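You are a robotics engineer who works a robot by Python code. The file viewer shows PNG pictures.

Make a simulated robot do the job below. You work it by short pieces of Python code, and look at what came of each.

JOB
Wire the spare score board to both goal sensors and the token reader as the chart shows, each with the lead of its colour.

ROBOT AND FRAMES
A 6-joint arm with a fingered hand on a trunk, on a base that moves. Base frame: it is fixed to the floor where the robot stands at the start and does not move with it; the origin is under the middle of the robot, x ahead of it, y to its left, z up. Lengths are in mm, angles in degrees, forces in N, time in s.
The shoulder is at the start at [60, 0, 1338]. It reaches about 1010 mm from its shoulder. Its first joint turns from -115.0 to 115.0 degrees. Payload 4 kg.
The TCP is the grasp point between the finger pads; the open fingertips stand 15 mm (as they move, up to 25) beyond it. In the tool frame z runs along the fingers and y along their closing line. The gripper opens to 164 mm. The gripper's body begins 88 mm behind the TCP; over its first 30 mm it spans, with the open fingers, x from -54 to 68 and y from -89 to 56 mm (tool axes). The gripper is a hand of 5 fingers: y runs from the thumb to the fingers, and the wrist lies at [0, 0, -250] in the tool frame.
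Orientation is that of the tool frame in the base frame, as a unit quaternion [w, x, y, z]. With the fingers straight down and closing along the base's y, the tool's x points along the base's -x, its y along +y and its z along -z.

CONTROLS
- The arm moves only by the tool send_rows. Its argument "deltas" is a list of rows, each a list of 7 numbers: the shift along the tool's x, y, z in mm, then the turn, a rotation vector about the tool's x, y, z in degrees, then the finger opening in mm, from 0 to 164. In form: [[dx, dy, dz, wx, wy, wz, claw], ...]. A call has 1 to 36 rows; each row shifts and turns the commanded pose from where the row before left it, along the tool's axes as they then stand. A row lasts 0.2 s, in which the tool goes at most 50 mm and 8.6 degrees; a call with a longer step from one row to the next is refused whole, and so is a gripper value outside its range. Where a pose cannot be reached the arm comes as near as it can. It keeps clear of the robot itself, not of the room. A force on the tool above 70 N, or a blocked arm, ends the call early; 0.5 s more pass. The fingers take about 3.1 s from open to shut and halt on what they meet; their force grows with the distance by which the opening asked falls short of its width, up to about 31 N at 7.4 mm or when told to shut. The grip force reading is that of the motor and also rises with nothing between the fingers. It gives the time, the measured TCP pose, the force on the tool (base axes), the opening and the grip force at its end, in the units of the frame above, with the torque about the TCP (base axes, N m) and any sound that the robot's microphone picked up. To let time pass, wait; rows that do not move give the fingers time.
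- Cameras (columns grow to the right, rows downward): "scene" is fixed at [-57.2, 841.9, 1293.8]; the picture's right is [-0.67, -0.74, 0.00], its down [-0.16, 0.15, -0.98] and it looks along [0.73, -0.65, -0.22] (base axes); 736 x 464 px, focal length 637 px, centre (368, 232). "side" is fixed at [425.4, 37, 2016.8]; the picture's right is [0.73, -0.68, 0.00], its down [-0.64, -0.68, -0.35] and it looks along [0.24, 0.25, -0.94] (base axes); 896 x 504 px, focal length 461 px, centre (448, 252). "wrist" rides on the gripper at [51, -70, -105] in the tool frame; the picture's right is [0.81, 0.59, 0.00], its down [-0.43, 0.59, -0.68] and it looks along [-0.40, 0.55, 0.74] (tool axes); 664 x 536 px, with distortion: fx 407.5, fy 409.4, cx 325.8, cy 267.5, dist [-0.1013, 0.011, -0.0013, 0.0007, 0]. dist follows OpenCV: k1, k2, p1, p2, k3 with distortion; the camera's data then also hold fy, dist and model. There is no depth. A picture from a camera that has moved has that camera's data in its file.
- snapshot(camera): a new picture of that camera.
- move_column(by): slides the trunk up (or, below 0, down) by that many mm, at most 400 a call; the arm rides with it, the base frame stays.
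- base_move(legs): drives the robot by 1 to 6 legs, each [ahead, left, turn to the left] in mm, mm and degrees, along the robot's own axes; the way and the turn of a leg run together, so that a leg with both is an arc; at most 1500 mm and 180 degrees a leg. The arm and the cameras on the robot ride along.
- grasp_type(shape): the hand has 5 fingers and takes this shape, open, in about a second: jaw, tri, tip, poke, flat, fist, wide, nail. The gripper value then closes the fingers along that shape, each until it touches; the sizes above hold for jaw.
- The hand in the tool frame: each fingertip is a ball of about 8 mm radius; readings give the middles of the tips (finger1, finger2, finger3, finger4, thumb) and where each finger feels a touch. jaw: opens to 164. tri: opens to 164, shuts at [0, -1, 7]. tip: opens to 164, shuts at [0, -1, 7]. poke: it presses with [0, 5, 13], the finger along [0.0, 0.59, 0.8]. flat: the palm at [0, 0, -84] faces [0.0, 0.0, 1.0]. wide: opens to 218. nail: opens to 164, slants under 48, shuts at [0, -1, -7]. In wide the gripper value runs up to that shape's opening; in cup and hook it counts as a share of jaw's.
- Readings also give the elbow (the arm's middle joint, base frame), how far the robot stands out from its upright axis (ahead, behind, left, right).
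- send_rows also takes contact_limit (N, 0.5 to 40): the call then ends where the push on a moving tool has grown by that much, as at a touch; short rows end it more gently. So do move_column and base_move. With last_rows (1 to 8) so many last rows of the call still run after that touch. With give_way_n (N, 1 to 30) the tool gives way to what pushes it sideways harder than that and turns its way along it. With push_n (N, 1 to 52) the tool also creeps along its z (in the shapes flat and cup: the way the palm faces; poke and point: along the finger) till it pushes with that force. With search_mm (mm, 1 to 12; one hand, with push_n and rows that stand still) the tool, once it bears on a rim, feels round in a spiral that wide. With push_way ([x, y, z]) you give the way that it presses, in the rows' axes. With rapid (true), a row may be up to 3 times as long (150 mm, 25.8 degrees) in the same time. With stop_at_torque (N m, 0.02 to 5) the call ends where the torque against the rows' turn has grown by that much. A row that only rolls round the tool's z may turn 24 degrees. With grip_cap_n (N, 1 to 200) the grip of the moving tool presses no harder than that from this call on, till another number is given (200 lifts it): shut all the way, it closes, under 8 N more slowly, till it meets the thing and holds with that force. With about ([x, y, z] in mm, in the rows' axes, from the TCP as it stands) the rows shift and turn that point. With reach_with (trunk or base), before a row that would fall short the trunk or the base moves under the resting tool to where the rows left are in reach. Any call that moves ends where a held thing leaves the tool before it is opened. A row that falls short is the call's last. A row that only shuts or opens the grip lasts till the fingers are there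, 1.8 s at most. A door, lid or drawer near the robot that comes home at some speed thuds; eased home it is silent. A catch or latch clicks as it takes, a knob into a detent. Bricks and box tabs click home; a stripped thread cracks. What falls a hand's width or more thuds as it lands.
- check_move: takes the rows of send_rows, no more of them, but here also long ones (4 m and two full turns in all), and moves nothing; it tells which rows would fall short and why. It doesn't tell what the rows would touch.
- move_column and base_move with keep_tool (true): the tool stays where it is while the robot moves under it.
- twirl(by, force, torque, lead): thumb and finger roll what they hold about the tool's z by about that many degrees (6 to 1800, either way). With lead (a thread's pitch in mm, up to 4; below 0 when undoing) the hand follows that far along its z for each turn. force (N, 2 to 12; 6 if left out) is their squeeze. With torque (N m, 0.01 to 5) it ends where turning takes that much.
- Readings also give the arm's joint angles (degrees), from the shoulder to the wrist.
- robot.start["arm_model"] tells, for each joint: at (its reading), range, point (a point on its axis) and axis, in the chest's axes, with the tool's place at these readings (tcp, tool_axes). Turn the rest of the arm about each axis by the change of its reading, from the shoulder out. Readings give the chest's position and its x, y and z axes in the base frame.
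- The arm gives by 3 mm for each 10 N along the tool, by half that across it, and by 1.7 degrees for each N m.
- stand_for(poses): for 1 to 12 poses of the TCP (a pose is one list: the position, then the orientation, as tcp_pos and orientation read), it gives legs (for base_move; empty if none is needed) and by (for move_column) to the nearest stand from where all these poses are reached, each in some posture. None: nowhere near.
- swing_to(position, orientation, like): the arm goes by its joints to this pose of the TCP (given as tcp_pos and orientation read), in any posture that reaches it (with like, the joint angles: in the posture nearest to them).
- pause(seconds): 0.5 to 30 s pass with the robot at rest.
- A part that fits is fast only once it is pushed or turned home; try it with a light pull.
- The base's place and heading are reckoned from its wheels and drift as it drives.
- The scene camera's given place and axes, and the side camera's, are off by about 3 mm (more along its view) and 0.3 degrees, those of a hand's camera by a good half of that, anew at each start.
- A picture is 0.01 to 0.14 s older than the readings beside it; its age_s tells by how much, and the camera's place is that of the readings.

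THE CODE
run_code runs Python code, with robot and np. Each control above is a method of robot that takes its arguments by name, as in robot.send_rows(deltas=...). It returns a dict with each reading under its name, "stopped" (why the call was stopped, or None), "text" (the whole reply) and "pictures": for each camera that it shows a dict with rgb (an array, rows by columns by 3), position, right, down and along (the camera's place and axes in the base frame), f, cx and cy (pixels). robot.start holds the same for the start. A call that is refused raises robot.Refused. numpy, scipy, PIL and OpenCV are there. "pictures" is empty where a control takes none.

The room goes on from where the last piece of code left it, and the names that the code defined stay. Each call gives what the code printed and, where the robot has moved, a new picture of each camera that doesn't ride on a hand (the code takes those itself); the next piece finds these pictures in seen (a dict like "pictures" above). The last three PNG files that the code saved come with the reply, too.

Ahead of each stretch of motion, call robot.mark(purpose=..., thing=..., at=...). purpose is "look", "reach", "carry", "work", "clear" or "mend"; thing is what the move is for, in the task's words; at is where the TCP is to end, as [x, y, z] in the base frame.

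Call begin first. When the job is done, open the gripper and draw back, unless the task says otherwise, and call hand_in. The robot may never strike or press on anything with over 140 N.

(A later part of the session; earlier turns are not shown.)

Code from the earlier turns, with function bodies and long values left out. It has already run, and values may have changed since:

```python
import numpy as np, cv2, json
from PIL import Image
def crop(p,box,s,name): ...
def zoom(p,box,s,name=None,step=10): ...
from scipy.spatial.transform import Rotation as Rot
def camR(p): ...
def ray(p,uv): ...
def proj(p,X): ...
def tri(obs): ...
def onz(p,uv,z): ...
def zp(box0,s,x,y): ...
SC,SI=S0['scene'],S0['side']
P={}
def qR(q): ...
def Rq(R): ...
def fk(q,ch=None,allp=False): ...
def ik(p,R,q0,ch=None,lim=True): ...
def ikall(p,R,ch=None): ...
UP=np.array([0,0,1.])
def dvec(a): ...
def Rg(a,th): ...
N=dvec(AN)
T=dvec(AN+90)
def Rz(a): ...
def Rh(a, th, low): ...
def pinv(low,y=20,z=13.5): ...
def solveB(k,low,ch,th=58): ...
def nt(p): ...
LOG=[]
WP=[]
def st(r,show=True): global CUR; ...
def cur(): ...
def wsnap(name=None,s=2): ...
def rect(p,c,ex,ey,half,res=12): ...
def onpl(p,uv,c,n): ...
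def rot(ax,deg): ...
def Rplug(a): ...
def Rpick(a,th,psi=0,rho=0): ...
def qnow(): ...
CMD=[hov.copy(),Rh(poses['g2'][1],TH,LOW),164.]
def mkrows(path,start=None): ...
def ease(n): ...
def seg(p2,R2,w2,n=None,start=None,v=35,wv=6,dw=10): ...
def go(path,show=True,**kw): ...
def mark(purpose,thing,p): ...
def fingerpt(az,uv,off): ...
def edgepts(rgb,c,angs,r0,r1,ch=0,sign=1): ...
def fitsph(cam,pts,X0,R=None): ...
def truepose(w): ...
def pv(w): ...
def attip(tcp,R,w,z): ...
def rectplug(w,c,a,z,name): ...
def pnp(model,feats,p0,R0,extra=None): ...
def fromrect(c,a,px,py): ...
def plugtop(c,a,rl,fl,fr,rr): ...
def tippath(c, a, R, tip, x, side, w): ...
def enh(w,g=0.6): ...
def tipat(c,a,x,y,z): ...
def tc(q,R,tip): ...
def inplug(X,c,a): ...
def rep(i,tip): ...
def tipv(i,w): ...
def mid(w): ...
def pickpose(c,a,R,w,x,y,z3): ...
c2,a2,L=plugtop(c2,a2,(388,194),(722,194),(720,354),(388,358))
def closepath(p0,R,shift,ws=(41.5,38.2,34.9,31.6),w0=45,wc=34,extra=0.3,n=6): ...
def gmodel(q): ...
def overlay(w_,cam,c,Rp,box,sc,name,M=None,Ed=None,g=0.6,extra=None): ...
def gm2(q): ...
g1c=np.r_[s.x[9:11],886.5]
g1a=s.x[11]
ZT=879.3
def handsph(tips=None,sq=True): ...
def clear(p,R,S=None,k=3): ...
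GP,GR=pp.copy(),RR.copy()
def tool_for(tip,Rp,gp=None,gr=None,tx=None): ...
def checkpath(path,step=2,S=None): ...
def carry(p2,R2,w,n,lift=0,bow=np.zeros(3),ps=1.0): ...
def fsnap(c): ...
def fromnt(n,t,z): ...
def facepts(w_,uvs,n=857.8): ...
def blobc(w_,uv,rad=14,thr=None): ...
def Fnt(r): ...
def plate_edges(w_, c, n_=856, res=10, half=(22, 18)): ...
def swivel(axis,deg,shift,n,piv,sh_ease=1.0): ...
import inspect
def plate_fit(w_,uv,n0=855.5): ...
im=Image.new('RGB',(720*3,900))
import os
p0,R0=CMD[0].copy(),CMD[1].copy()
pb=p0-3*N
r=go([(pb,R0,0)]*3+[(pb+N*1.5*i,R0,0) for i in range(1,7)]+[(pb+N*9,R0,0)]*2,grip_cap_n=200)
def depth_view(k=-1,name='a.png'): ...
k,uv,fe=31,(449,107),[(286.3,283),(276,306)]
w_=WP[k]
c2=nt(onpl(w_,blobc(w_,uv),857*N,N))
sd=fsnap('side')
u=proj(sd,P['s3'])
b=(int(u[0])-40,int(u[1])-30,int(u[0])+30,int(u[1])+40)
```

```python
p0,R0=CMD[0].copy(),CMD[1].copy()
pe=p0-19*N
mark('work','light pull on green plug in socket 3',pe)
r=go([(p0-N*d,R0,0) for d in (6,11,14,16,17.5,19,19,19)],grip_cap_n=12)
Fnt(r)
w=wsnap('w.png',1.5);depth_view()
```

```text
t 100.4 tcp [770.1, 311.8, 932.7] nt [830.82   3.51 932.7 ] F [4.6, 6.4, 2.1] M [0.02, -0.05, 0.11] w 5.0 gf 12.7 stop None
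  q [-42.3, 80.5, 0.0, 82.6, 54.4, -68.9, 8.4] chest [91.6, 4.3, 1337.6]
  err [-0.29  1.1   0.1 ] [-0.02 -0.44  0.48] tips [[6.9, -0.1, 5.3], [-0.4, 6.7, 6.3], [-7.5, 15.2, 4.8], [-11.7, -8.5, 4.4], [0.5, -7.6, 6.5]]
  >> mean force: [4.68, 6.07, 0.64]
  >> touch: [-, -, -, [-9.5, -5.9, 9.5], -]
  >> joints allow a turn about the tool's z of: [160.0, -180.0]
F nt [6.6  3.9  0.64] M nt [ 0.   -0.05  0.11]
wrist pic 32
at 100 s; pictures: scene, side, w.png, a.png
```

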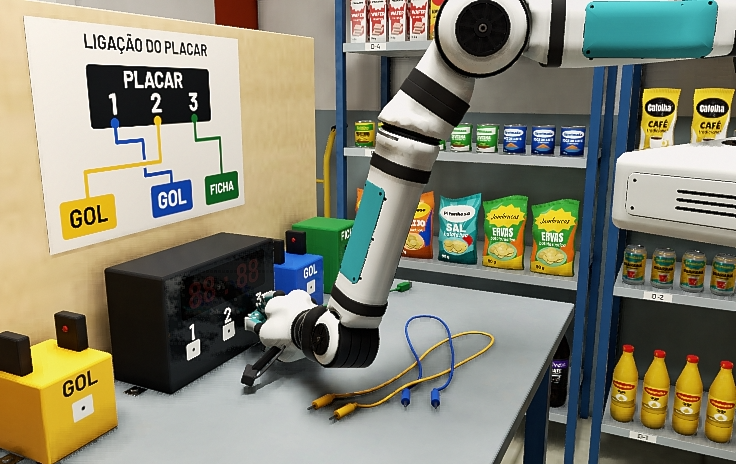

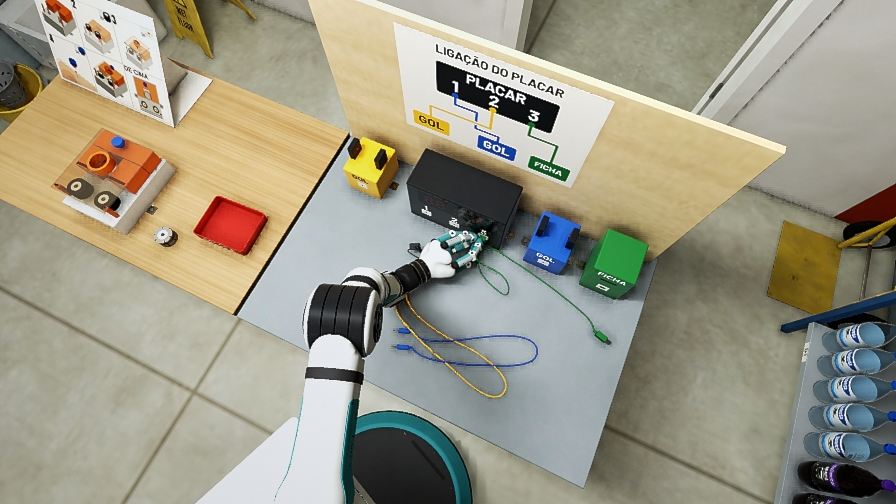

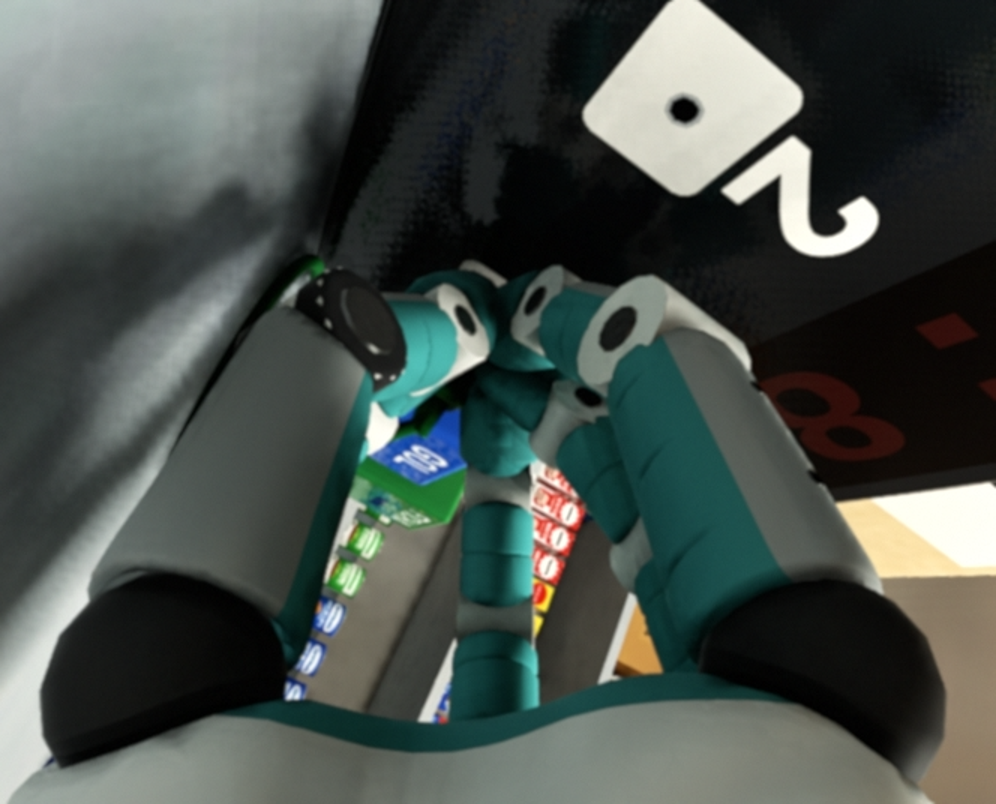

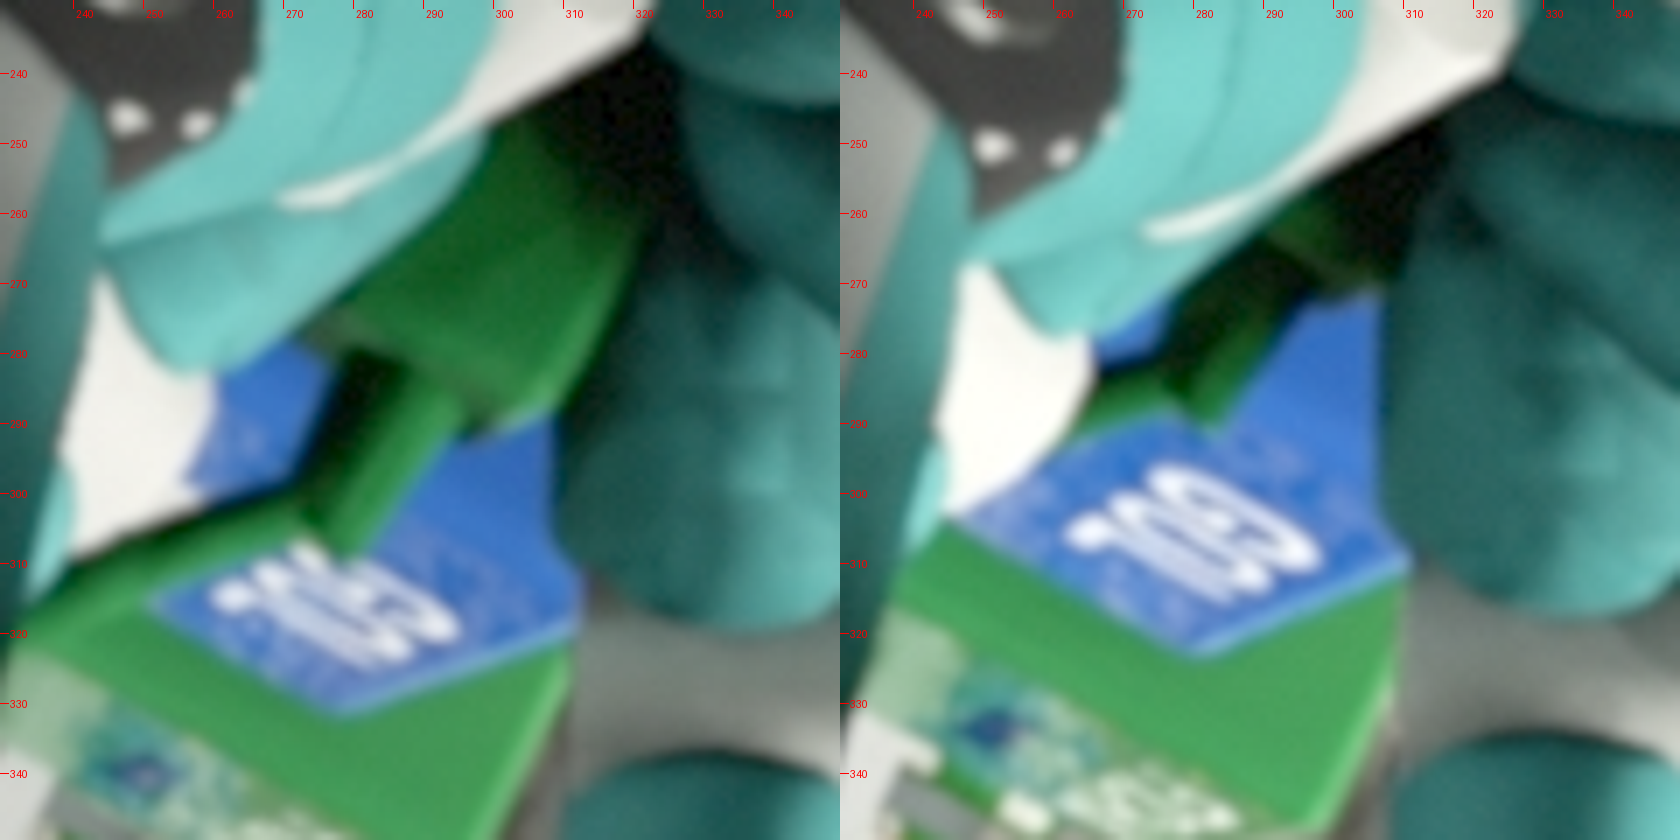

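```python
k,uv,fe=32,(456,73),[(279.5,286)]
w_=WP[k]
for b in plate_fit(w_,uv,857.5)[2:-4]: print('  ',np.round(b[0],1),b[1],np.round(b[2:],1))
c2=nt(onpl(w_,blobc(w_,uv),857*N,N))
for f in fe: print(' on t plane',nt(onpl(w_,f,(c2[1]-80)*T,T)))
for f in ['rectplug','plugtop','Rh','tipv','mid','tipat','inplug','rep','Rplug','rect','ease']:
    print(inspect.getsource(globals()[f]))
for i,l in enumerate(LOG[-18:]):
    print(len(LOG)-18+i,l['clock'],l['tcp_pos'],l['ft_force'],l['width'],l['finger_force'],l['fingertips'][2:4],l['touch'],l['stopped'])
print(g1c,g1a,GP,GR)
sd=fsnap('side');u=proj(sd,np.r_[g1c[:2],ZT+7]);b=(int(u[0])-30,int(u[1])-30,int(u[0])+30,int(u[1])+30)
im=Image.new('RGB',(1440,720));im.paste(zoom(SI,b,12),(0,0));im.paste(zoom(sd,b,12),(720,0));im.save('a.png')
```

```text
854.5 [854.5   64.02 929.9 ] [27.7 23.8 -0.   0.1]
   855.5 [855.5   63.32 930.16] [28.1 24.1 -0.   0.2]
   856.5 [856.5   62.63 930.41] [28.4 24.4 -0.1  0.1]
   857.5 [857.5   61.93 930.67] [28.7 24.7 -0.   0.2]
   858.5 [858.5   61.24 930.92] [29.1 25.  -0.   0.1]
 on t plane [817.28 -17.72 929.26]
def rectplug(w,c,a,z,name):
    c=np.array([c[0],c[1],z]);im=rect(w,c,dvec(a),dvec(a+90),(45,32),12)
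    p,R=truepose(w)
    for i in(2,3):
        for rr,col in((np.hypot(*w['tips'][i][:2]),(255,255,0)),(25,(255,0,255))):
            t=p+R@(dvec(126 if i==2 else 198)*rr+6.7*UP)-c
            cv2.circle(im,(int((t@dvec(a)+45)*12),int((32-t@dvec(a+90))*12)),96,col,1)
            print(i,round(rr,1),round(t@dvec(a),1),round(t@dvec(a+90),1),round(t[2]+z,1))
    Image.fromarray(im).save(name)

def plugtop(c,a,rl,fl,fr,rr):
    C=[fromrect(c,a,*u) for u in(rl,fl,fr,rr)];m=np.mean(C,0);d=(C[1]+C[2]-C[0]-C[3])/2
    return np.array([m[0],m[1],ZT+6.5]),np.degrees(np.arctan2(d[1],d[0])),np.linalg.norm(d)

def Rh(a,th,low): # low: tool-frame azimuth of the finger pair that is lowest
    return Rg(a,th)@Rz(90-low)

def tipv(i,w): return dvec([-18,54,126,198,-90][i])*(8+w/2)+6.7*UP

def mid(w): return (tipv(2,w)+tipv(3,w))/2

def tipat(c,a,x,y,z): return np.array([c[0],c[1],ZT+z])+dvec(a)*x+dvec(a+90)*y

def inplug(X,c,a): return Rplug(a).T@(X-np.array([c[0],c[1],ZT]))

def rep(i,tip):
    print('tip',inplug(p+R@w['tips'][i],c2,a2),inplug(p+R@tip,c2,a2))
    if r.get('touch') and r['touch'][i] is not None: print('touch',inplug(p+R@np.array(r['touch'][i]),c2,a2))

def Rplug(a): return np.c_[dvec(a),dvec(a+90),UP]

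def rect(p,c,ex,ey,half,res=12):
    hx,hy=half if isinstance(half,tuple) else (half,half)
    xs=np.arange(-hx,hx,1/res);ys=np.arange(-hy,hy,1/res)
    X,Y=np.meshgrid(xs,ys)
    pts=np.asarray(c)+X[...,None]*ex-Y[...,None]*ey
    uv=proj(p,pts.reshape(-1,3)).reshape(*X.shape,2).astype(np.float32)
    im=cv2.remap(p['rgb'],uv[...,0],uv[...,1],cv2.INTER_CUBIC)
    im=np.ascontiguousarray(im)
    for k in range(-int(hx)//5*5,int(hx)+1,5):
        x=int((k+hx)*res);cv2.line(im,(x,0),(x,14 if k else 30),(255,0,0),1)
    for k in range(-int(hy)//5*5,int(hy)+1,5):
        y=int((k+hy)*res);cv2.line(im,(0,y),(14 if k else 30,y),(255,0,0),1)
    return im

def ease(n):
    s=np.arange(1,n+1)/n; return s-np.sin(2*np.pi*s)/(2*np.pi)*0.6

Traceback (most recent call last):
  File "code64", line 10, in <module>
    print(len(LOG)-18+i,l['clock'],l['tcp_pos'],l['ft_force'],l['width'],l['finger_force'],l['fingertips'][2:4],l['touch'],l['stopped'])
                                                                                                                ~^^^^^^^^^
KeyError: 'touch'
at 100 s; pictures: none, as the robot has not moved
```

```python
for i,l in enumerate(LOG[-18:]):
    print(len(LOG)-18+i,l['clock'],l['tcp_pos'],l['ft_force'],l['width'],l['finger_force'],l['fingertips'][2:4],l.get('touch'),l['stopped'])
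print(g1c,g1a,GP,GR)
sd=fsnap('side');u=proj(sd,np.r_[g1c[:2],ZT+7]);b=(int(u[0])-30,int(u[1])-30,int(u[0])+30,int(u[1])+30)
im=Image.new('RGB',(1440,720));im.paste(zoom(SI,b,12),(0,0));im.paste(zoom(sd,b,12),(720,0));im.save('a.png')
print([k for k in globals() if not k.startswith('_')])
```

```text
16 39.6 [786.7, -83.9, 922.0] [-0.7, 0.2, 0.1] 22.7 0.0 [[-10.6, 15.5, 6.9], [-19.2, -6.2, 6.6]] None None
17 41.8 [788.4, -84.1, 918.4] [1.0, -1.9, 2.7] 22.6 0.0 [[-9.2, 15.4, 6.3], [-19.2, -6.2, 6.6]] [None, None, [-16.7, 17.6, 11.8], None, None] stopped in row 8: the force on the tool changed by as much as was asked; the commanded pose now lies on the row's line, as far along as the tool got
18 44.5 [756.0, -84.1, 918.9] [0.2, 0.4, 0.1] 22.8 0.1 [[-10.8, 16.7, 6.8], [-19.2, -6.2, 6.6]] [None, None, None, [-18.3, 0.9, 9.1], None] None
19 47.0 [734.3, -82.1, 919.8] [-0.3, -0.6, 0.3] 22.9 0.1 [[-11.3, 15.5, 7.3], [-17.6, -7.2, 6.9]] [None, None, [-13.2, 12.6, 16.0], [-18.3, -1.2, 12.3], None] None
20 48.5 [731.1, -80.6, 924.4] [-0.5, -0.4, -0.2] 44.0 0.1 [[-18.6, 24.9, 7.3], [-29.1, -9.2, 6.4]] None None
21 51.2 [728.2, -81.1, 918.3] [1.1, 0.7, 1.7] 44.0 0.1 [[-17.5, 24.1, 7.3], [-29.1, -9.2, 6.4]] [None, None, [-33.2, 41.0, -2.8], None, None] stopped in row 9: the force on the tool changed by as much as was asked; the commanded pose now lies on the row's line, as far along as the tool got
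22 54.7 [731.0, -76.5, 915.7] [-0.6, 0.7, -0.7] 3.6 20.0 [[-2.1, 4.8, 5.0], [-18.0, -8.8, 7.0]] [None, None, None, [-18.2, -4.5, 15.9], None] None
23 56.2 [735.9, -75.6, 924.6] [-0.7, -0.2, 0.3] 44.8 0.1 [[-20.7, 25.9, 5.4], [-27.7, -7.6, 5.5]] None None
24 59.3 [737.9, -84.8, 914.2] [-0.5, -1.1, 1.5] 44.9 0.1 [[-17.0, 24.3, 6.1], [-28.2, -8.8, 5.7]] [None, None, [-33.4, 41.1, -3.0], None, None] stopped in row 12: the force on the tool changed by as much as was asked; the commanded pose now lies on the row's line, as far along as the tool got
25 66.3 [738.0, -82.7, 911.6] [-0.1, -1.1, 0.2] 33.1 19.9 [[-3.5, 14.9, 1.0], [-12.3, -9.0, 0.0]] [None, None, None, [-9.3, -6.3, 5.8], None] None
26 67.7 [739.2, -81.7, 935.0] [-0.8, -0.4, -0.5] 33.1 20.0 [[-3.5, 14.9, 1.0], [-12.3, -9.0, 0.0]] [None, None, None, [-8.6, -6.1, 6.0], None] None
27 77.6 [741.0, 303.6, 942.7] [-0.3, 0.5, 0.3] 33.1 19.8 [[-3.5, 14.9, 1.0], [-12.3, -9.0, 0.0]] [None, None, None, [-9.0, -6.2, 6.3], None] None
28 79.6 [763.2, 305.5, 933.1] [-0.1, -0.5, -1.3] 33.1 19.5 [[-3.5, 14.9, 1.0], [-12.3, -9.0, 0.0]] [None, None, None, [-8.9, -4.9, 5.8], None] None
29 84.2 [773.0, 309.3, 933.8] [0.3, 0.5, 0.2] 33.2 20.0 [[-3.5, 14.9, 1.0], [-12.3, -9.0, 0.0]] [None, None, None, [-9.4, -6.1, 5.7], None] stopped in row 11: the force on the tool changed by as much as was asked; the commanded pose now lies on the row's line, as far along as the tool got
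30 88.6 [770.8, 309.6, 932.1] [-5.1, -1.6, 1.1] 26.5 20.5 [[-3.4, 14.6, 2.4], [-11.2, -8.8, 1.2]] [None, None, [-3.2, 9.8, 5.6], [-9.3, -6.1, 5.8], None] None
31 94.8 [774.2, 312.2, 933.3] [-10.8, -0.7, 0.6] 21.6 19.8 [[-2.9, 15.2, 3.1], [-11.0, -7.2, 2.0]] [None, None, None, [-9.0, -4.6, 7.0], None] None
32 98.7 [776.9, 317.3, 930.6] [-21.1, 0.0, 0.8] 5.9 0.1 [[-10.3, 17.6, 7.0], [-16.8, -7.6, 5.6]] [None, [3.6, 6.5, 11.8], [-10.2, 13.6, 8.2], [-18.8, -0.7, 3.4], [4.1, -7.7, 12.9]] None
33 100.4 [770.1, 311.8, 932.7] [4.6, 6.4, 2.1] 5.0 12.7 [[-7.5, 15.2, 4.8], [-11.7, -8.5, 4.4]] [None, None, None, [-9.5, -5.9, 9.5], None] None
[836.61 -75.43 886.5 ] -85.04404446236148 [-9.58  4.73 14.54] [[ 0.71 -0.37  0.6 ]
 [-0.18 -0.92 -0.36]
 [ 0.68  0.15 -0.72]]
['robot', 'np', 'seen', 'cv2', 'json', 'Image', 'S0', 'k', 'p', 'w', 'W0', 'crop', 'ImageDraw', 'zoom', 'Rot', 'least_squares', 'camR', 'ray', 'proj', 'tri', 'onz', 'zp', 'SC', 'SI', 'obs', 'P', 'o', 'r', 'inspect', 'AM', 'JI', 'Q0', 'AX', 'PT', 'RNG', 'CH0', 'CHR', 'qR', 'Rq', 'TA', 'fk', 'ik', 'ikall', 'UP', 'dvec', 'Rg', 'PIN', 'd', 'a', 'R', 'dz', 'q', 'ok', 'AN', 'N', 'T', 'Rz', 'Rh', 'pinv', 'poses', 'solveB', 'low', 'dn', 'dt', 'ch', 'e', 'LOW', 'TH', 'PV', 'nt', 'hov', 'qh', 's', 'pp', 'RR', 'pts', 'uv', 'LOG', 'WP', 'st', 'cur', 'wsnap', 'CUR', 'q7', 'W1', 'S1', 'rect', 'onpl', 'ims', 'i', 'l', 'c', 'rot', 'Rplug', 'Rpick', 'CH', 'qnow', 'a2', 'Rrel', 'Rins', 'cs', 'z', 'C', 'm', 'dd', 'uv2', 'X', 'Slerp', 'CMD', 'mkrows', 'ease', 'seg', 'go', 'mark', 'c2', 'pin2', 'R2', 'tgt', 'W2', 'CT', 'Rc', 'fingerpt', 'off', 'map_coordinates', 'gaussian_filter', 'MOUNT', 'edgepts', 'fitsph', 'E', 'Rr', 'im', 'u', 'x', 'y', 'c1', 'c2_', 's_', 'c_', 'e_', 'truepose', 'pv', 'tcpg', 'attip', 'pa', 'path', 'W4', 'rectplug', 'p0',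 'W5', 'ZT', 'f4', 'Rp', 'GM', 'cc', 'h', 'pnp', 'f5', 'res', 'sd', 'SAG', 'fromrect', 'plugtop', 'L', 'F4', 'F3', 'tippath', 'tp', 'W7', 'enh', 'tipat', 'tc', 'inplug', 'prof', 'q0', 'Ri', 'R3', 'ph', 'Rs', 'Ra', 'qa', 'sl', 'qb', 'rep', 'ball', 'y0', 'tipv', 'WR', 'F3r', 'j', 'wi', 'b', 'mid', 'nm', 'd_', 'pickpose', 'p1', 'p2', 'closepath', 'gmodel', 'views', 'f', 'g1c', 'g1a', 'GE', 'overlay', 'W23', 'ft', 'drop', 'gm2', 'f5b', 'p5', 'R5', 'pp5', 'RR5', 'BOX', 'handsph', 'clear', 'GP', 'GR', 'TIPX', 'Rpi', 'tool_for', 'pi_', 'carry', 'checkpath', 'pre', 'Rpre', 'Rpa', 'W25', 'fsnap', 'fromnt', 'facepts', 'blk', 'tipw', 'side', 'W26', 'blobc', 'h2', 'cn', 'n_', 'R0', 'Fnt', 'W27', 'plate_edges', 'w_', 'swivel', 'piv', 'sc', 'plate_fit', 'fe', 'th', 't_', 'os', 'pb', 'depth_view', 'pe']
at 100 s; pictures: a.png
```

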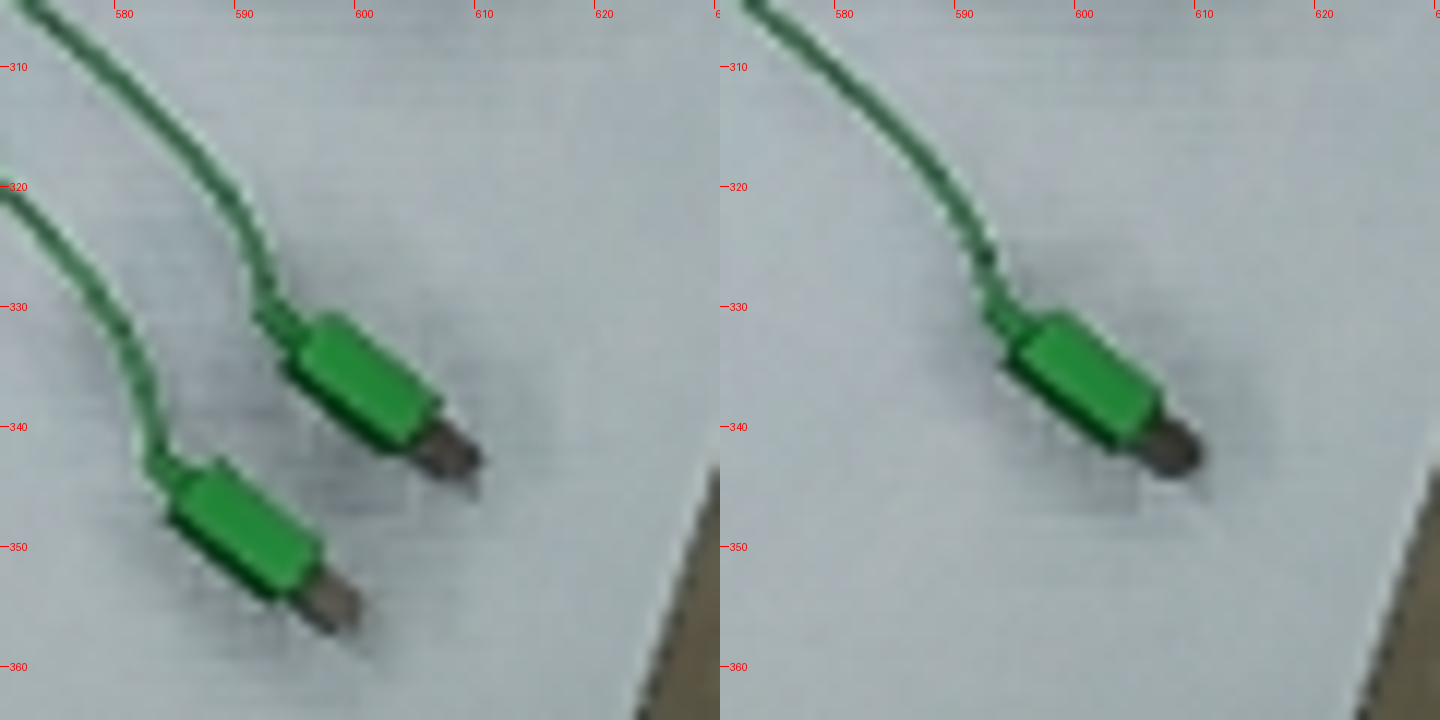

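```python
p0,R0=CMD[0].copy(),CMD[1].copy()
back=-R0[:,2]
rel=[(p0+back*d+UP*h,R0,w_) for d,h,w_ in [(0,0.5,15),(0.5,1.5,28),(2,3,38),(6,5,45),(14,8,45),(26,13,45),(38,20,45)]]
R1=Rpick(g1a,48,-8,-8);p1=pickpose(g1c,g1a,R1,44,-7.5,-0.3,12.5);print(p1,nt(p1))
So=handsph(np.array([tipv(i,45) for i in range(5)]))
for p_,R_,w_ in rel: print(nt(p_),clear(p_,R_,handsph(np.array([tipv(i,w_) for i in range(5)])),3))
sv=list(CMD);CMD[:]=list(rel[-1])
pth=carry(p1+22*UP,R1,45,20,lift=45,bow=-25*N)
CMD[:]=sv
checkpath(rel+pth,2,So)
```

```text
[835.05 -79.23 916.75] [ 745.91 -383.67  916.75]
[830.68   2.39 933.1 ] [(2.6, 'mj4', 'table'), (4.6, 'tip0', 'score'), (5.4, 'cam', 'table')]
[830.26   2.64 934.2 ] [(1.3, 'mj4', 'table'), (1.7, 'tip0', 'score'), (4.6, 'dj0', 'score')]
[828.99   3.38 935.99] [(0.4, 'tip0', 'score'), (1.1, 'mj4', 'table'), (3.3, 'dj0', 'score')]
[825.61   5.37 938.77] [(2.0, 'tip0', 'score'), (2.6, 'mj4', 'table'), (4.8, 'dj0', 'score')]
[818.84   9.35 943.33] [(7.1, 'mj4', 'table'), (8.7, 'tip0', 'score'), (11.6, 'dj0', 'score')]
[808.7   15.31 950.66] [(14.5, 'mj4', 'table'), (18.9, 'tip0', 'score'), (19.8, 'dj4', 'table')]
[798.55  21.28 960.  ] [(23.8, 'mj4', 'table'), (29.0, 'tip0', 'score'), (29.1, 'dj4', 'table')]
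max step 32.6 10.7
0 [831.   2. 933.] [-42.  81.  82.  55. -68.   8.] 0.0 [(-3.1, 'mj4', 'table'), (-3.1, 'tip0', 'score')]
2 [829.   3. 936.] [-42.  80.  83.  55. -69.   8.] 0.0 [(-1.4, 'tip0', 'score'), (-0.2, 'mj4', 'table')]
4 [819.   9. 943.] [-44.  79.  86.  56. -69.   9.] 0.0 [(7.1, 'mj4', 'table'), (8.7, 'tip0', 'score')]
6 [799.  21. 960.] [-46.  75.  91.  58. -71.  10.] 0.0 [(23.8, 'mj4', 'table'), (29.0, 'tip0', 'score')]
8 [793.   4. 965.] [-45.  75.  91.  60. -73.  14.] 0.0 [(29.9, 'mj4', 'table'), (33.4, 'tip0', 'score')]
10 [784. -23. 973.] [-44.  75.  92.  63. -75.  20.] 0.0 [(39.7, 'mj4', 'table'), (40.1, 'dj0', 'score')]
12 [772. -63. 983.] [-42.  74.  92.  68. -76.  30.] 0.0 [(47.1, 'mj3', 'table'), (48.8, 'dj0', 'score')]
14 [ 758. -118.  992.] [-38.  72.  92.  75. -77.  41.] 0.0 [(51.9, 'mj3', 'table'), (59.1, 'dj3', 'table')]
16 [ 747. -181.  994.] [-32.  71.  89.  82. -74.  52.] 0.0 [(47.6, 'cam', 'score'), (55.2, 'mj3', 'table')]
18 [ 742. -244.  986.] [-26.  70.  85.  90. -69.  61.] 0.0 [(54.6, 'mj3', 'table'), (55.8, 'dj3', 'table')]
20 [ 742. -299.  971.] [-19.  71.  80.  97. -63.  67.] 0.0 [(47.4, 'dj3', 'table'), (51.1, 'mj3', 'table')]
22 [ 743. -339.  956.] [-14.  72.  75. 103. -58.  69.] 0.0 [(39.0, 'dj2', 'table'), (39.3, 'dj3', 'table')]
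24 [ 745. -366.  946.] [-11.  73.  71. 107. -55.  70.] 0.0 [(28.8, 'dj2', 'table'), (32.4, 'tip2', 'table')]
26 [ 746. -384.  939.] [ -9.  74.  68. 111. -53.  70.] 0.0 [(22.2, 'dj2', 'table'), (25.2, 'tip2', 'table')]
every row is in reach
fingertips at the last pose, as now bent (base frame): [[833.0, -89.0, 940.0], [828.0, -85.0, 932.0], [823.0, -79.0, 926.0], [846.0, -76.0, 932.0], [843.0, -85.0, 937.0]]
at 100 s; pictures: scene, side
```

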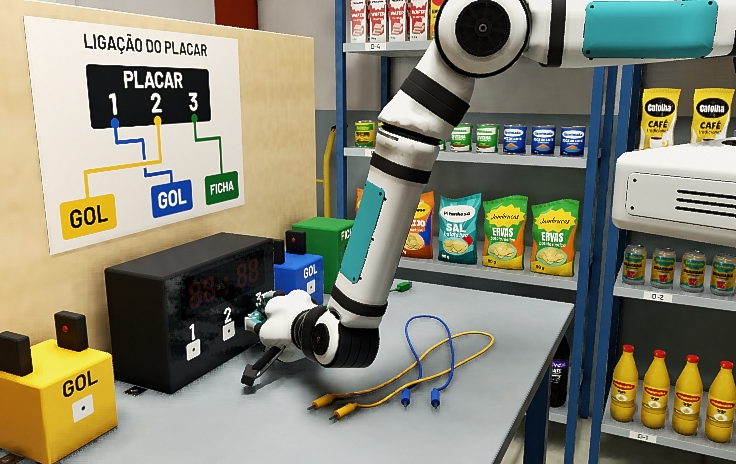

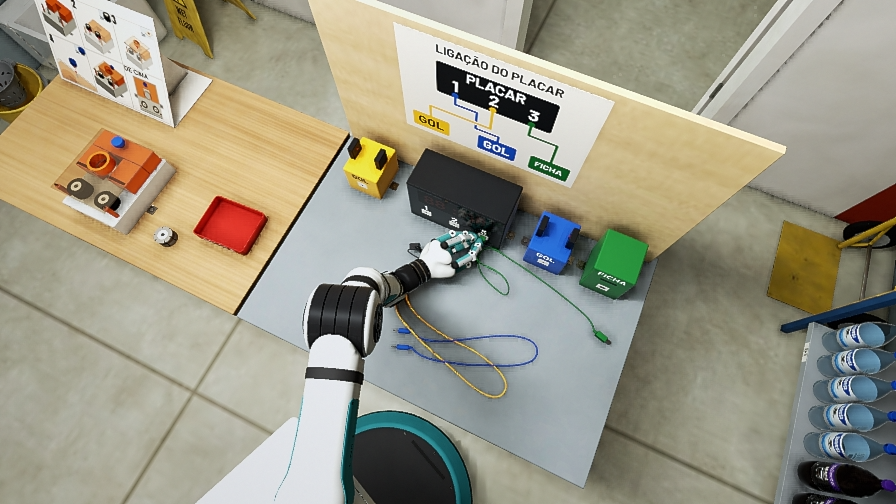

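```python
rel=[(p0+back*d+UP*h,R0,w_) for d,h,w_ in [(0,0.5,15),(0.5,1.5,25),(2.5,3,35),(7,5,45),(16,9,45),(28,14,45),(38,20,45)]]
mark('clear','green lead plug in score board socket 3',rel[-1][0])
r=go(rel)
w=wsnap('w1.png',1.5)
pth=carry(p1+20*UP,R1,45,26,lift=40,bow=-25*N)
mark('reach','other plug of the green lead',p1)
r=go(pth)
w=wsnap('w.png',1.5)
rectplug(w,g1c,g1a,ZT+13.2,'a.png')
```

```text
t 103.5 tcp [730.9, 314.3, 958.9] nt [795.35  20.39 958.9 ] F [-0.4, 0.8, -0.3] M [-0.02, 0.02, -0.03] w 45.1 gf 0.0 stop None
  q [-45.9, 74.8, 0.0, 91.2, 57.8, -70.9, 10.5] chest [92.1, 3.1, 1337.6]
  err [-2.64 -2.01 -1.1 ] [0.4  0.03 0.01] tips [[29.3, -9.0, 7.5], [17.6, 23.3, 6.3], [-17.8, 24.4, 6.2], [-31.0, -9.3, 6.0], [0.3, -30.4, 6.4]]
  >> joints allow a turn about the tool's z of: [160.0, -180.0]
wrist pic 33
t 109.1 tcp [832.2, -82.1, 937.5] nt [ 742.2  -385.28  937.5 ] F [0.2, 0.5, 0.2] M [-0.03, 0.02, 0.01] w 44.7 gf 0.0 stop None
  q [-8.8, 73.7, 0.0, 69.2, 110.6, -52.9, 70.5] chest [92.0, 1.2, 1338.2]
  err [-2.85 -2.87  0.75] [ 0.02  0.21 -0.43] tips [[29.3, -9.0, 7.5], [17.6, 23.3, 6.3], [-17.8, 24.4, 6.2], [-29.1, -8.4, 6.1], [1.0, -31.1, 7.3]]
  >> joints allow a turn about the tool's z of: [100.0, -240.0]
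wrist pic 34
2 30.2 -4.6 -21.0 911.0
2 25 -2.2 -18.1 914.6
3 30.3 -9.4 13.9 915.8
3 25 -6.2 10.8 918.6
at 109 s; pictures: scene, side, w1.png, w.png, a.png
```

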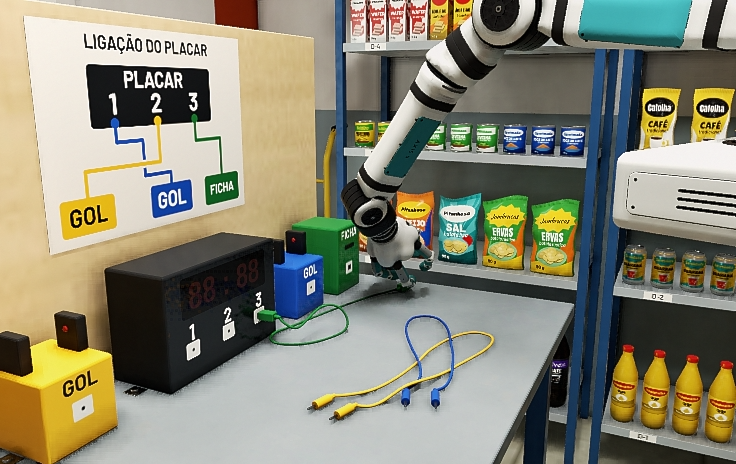

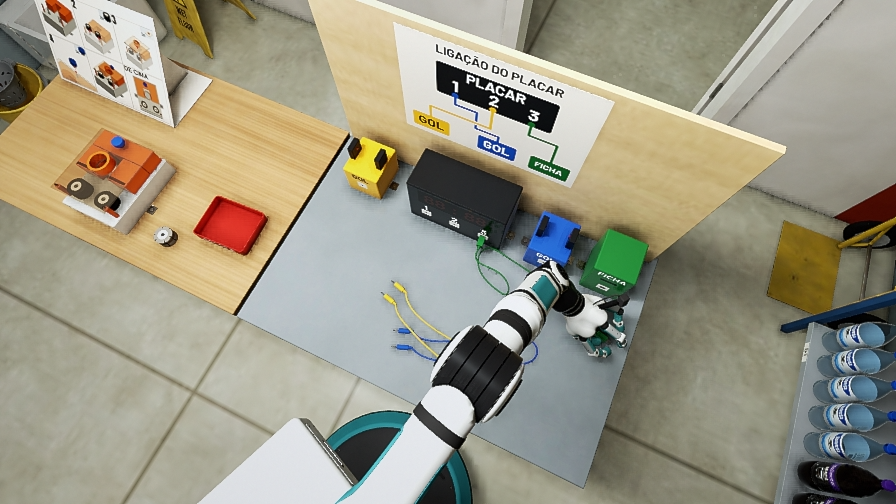

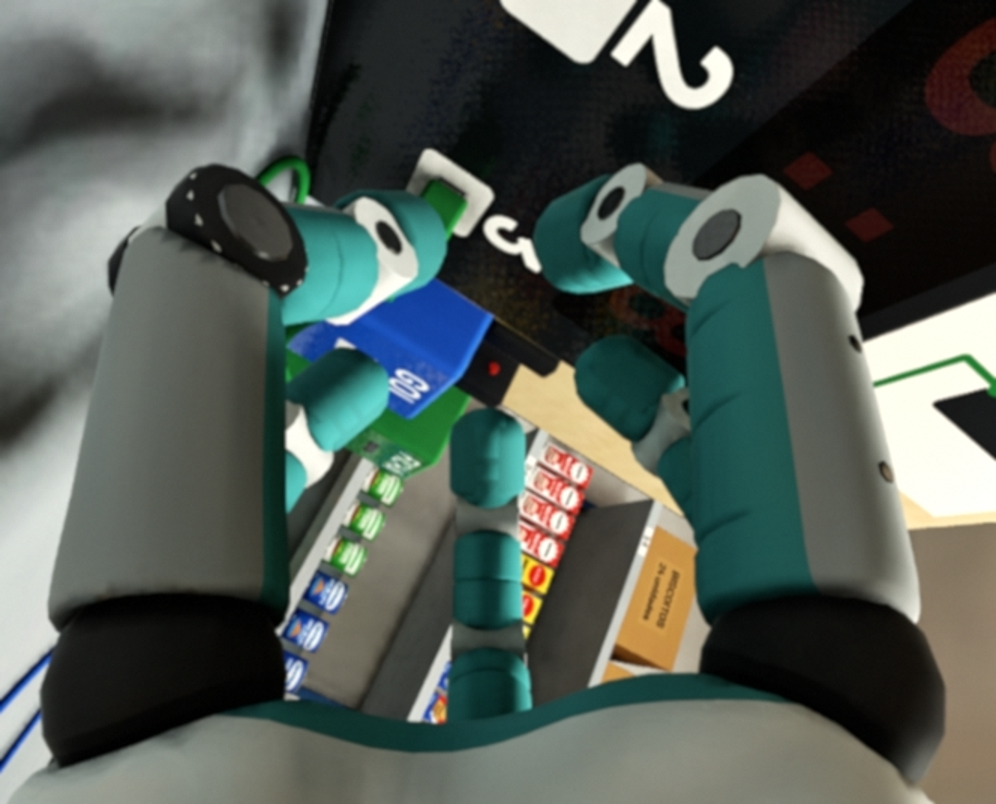

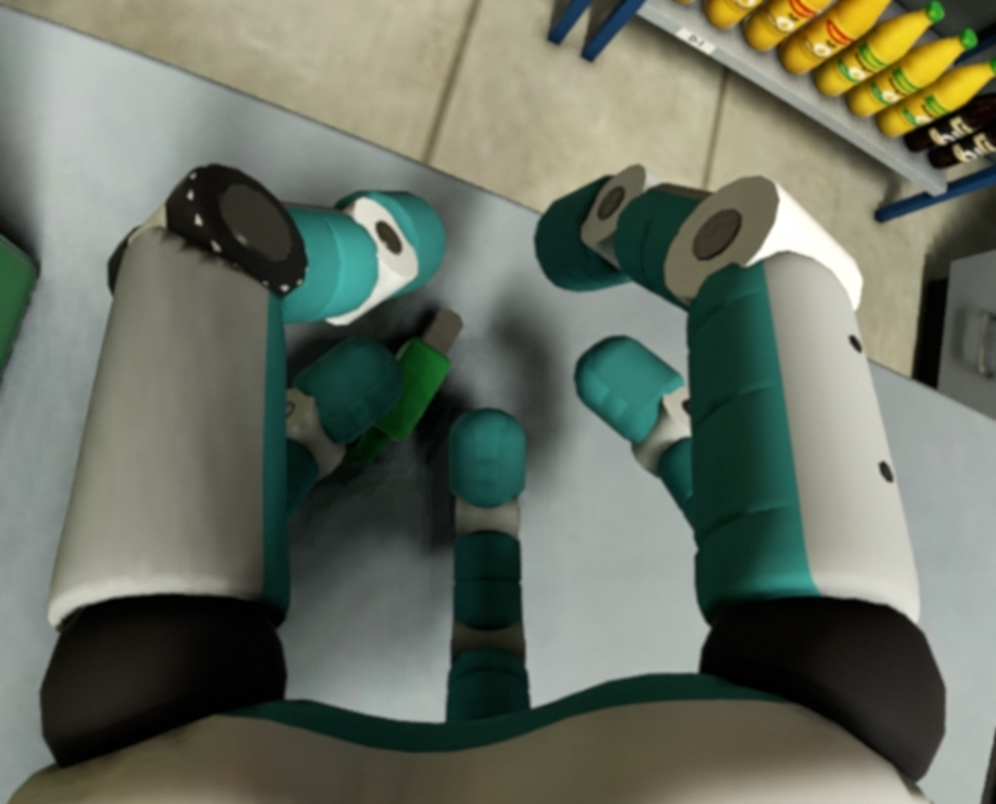

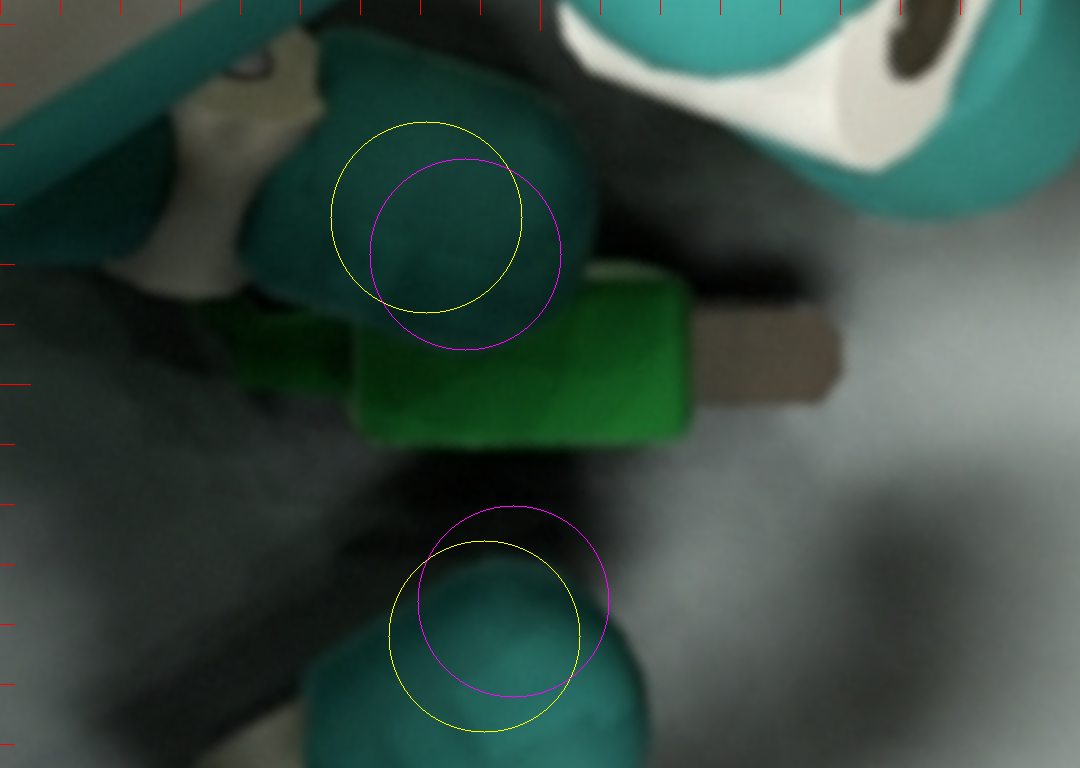

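```python
print(c2,a2)
rectplug(WP[22],c2,a2,ZT+13.2,'b.png')
zoom(WP[33],(250,80,350,180),8,'c.png')
for k in (22,23,34):
    pt,Rt=truepose(WP[k]);print(k,pt,WP[k]['tcp'])
```

```text
[857.    62.28 930.54] -96.40947599622993
2 29.7 149.8 -117.7 888.6
2 25 152.0 -115.1 891.8
3 29.5 145.3 -83.5 893.5
3 25 148.1 -86.2 895.8
22 [737.7  -83.91 913.26] [737.9 -84.8 914.2]
23 [737.28 -82.56 909.21] [738.  -82.7 911.6]
34 [831.81 -80.17 936.03] [832.2 -82.1 937.5]
at 109 s; pictures: b.png, c.png
```

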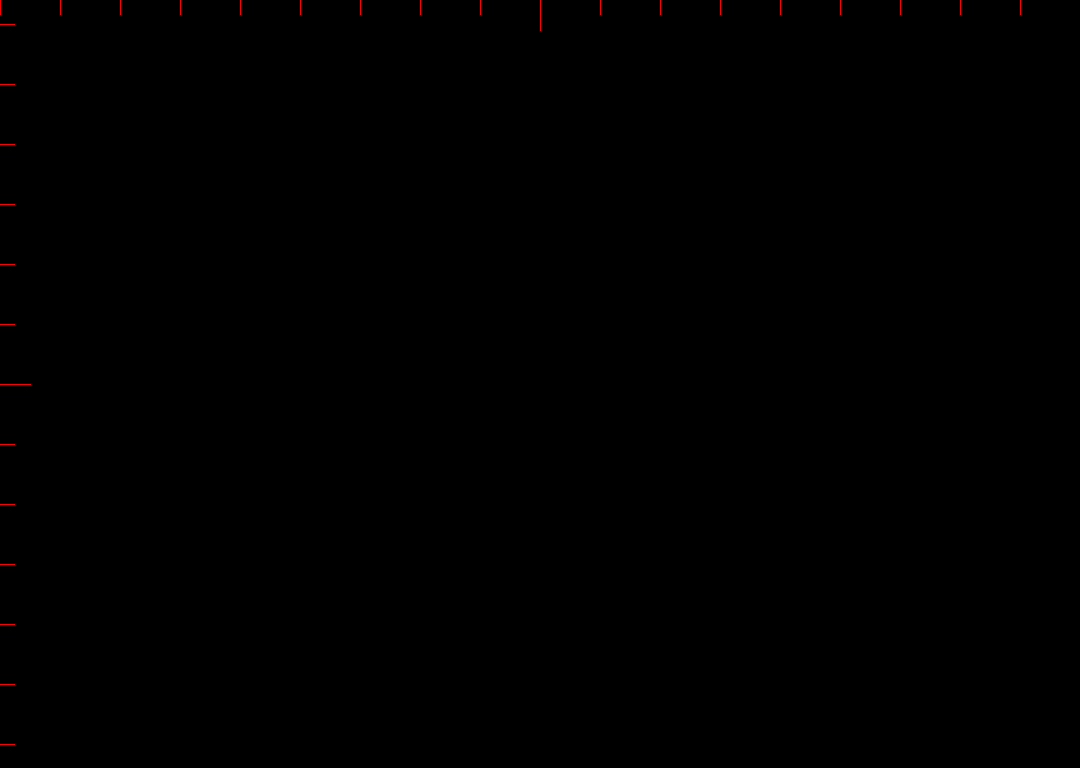

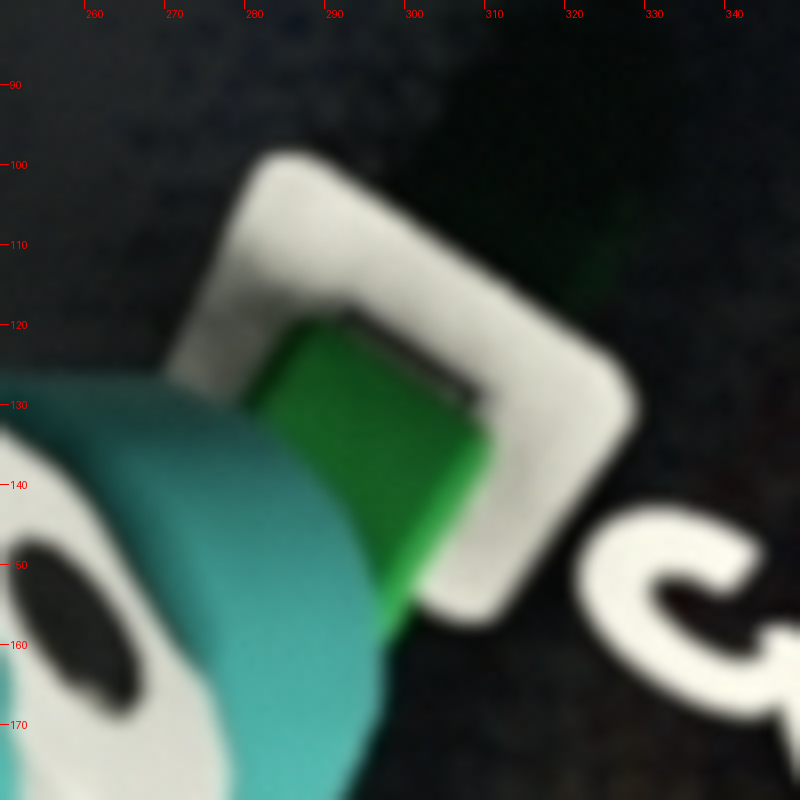

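```python
pt,Rt=truepose(WP[22]);cg2=pt+Rt@mid(44)+7.5*dvec(a2)
rectplug(WP[22],cg2,a2,ZT+13.2,'b.png')
print(np.degrees(Rot.from_matrix(Rt@Rpick(a2,48,-8,-8).T).as_rotvec()))
print(Rplug(a2).T@(pt-cg2),Rplug(a2).T@(truepose(WP[23])[0]-cg2),Rplug(a2).T@(WP[22]['tcp']-cg2),Rplug(a2).T@(WP[23]['tcp']-cg2))
```

```text
2 29.7 -5.0 -17.1 888.6
2 25 -2.9 -14.5 891.8
3 29.5 -9.5 17.0 893.5
3 25 -6.7 14.4 895.8
[ 0.3   0.   -0.42]
[ 3.76 -1.65 22.46] [ 2.46 -2.22 18.41] [ 4.62 -1.36 23.4 ] [ 2.52 -1.49 20.8 ]
at 109 s; pictures: b.png
```

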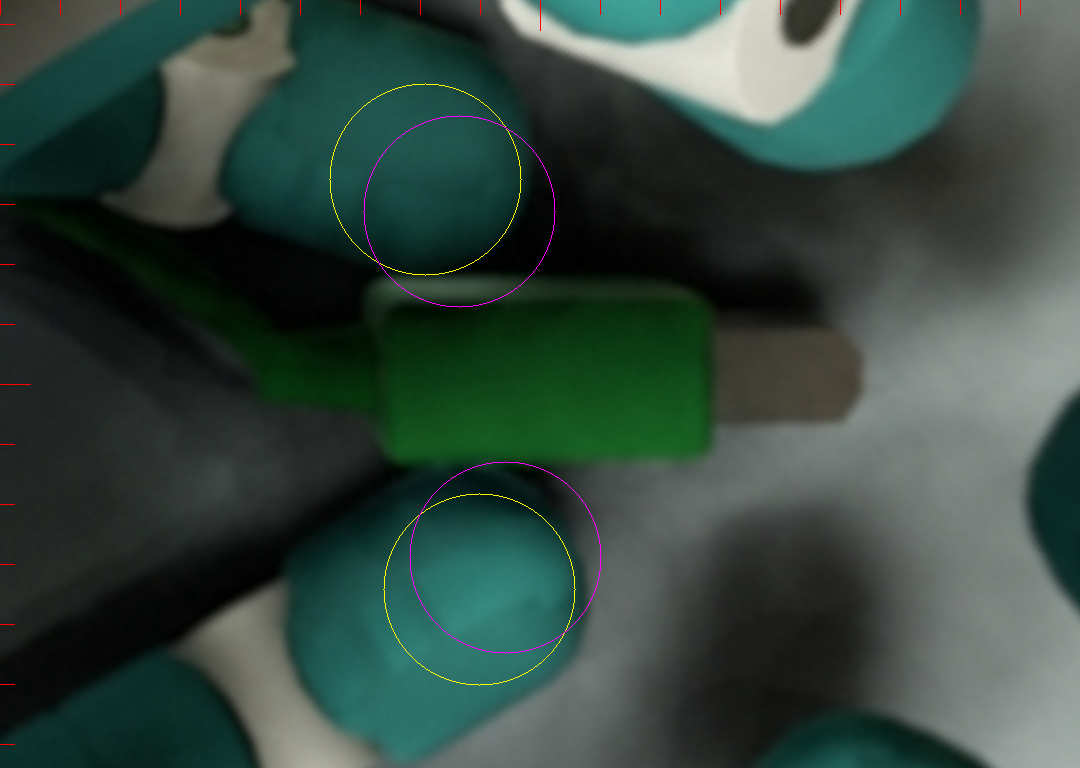

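```python
CMD[0]=(cur()[0]+truepose(WP[34])[0])/2
p0=CMD[0].copy();sh=Rplug(g1a)@np.array([-3.0,4.7,0])
pth=[(p0+sh*min(1,s)-UP*d,R1,45) for s,d in [(0.35,3),(0.7,7.5),(1,12),(1,16),(1,18.5)]+[(1,18.5+0.8*i) for i in range(1,10)]]
mark('reach','other plug of the green lead',p0+sh-22.7*UP)
r=go(pth,contact_limit=1.8)
w=wsnap('w.png',1.5);print(truepose(w)[0])
rectplug(w,g1c,g1a,ZT+13.2,'a.png')
```

```text
t 112.0 tcp [836.8, -76.3, 915.2] nt [ 748.62 -381.6   915.2 ] F [0.7, 0.4, -0.1] M [0.02, 0.02, -0.02] w 44.3 gf 0.1 stop stopped in row 12: the force on the tool changed by as much as was asked; the commanded pose now lies on the row's line, as far along as the tool got
  q [-9.1, 77.4, 0.0, 65.1, 111.0, -53.1, 70.1] chest [91.8, 1.5, 1338.2]
  err [0.37 1.44 4.13] [ 0.1   0.18 -0.31] tips [[29.3, -9.0, 7.5], [17.6, 23.3, 6.3], [-17.5, 25.7, 6.6], [-29.1, -8.4, 6.1], [1.0, -31.1, 7.3]]
  >> touch: [-, -, [-33.3, 40.3, -1.5], -, -]
  >> joints allow a turn about the tool's z of: [100.0, -240.0]
  >> stopped in row 12: the force on the tool changed by as much as was asked; the commanded pose now lies on the row's line, as far along as the tool got
wrist pic 35
[836.23 -76.73 913.67]
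2 31.1 -8.1 -16.8 888.0
2 25 -5.3 -13.3 892.2
3 30.3 -12.5 18.6 893.5
3 25 -9.2 15.5 896.2
at 112 s; pictures: scene, side, w.png, a.png
```

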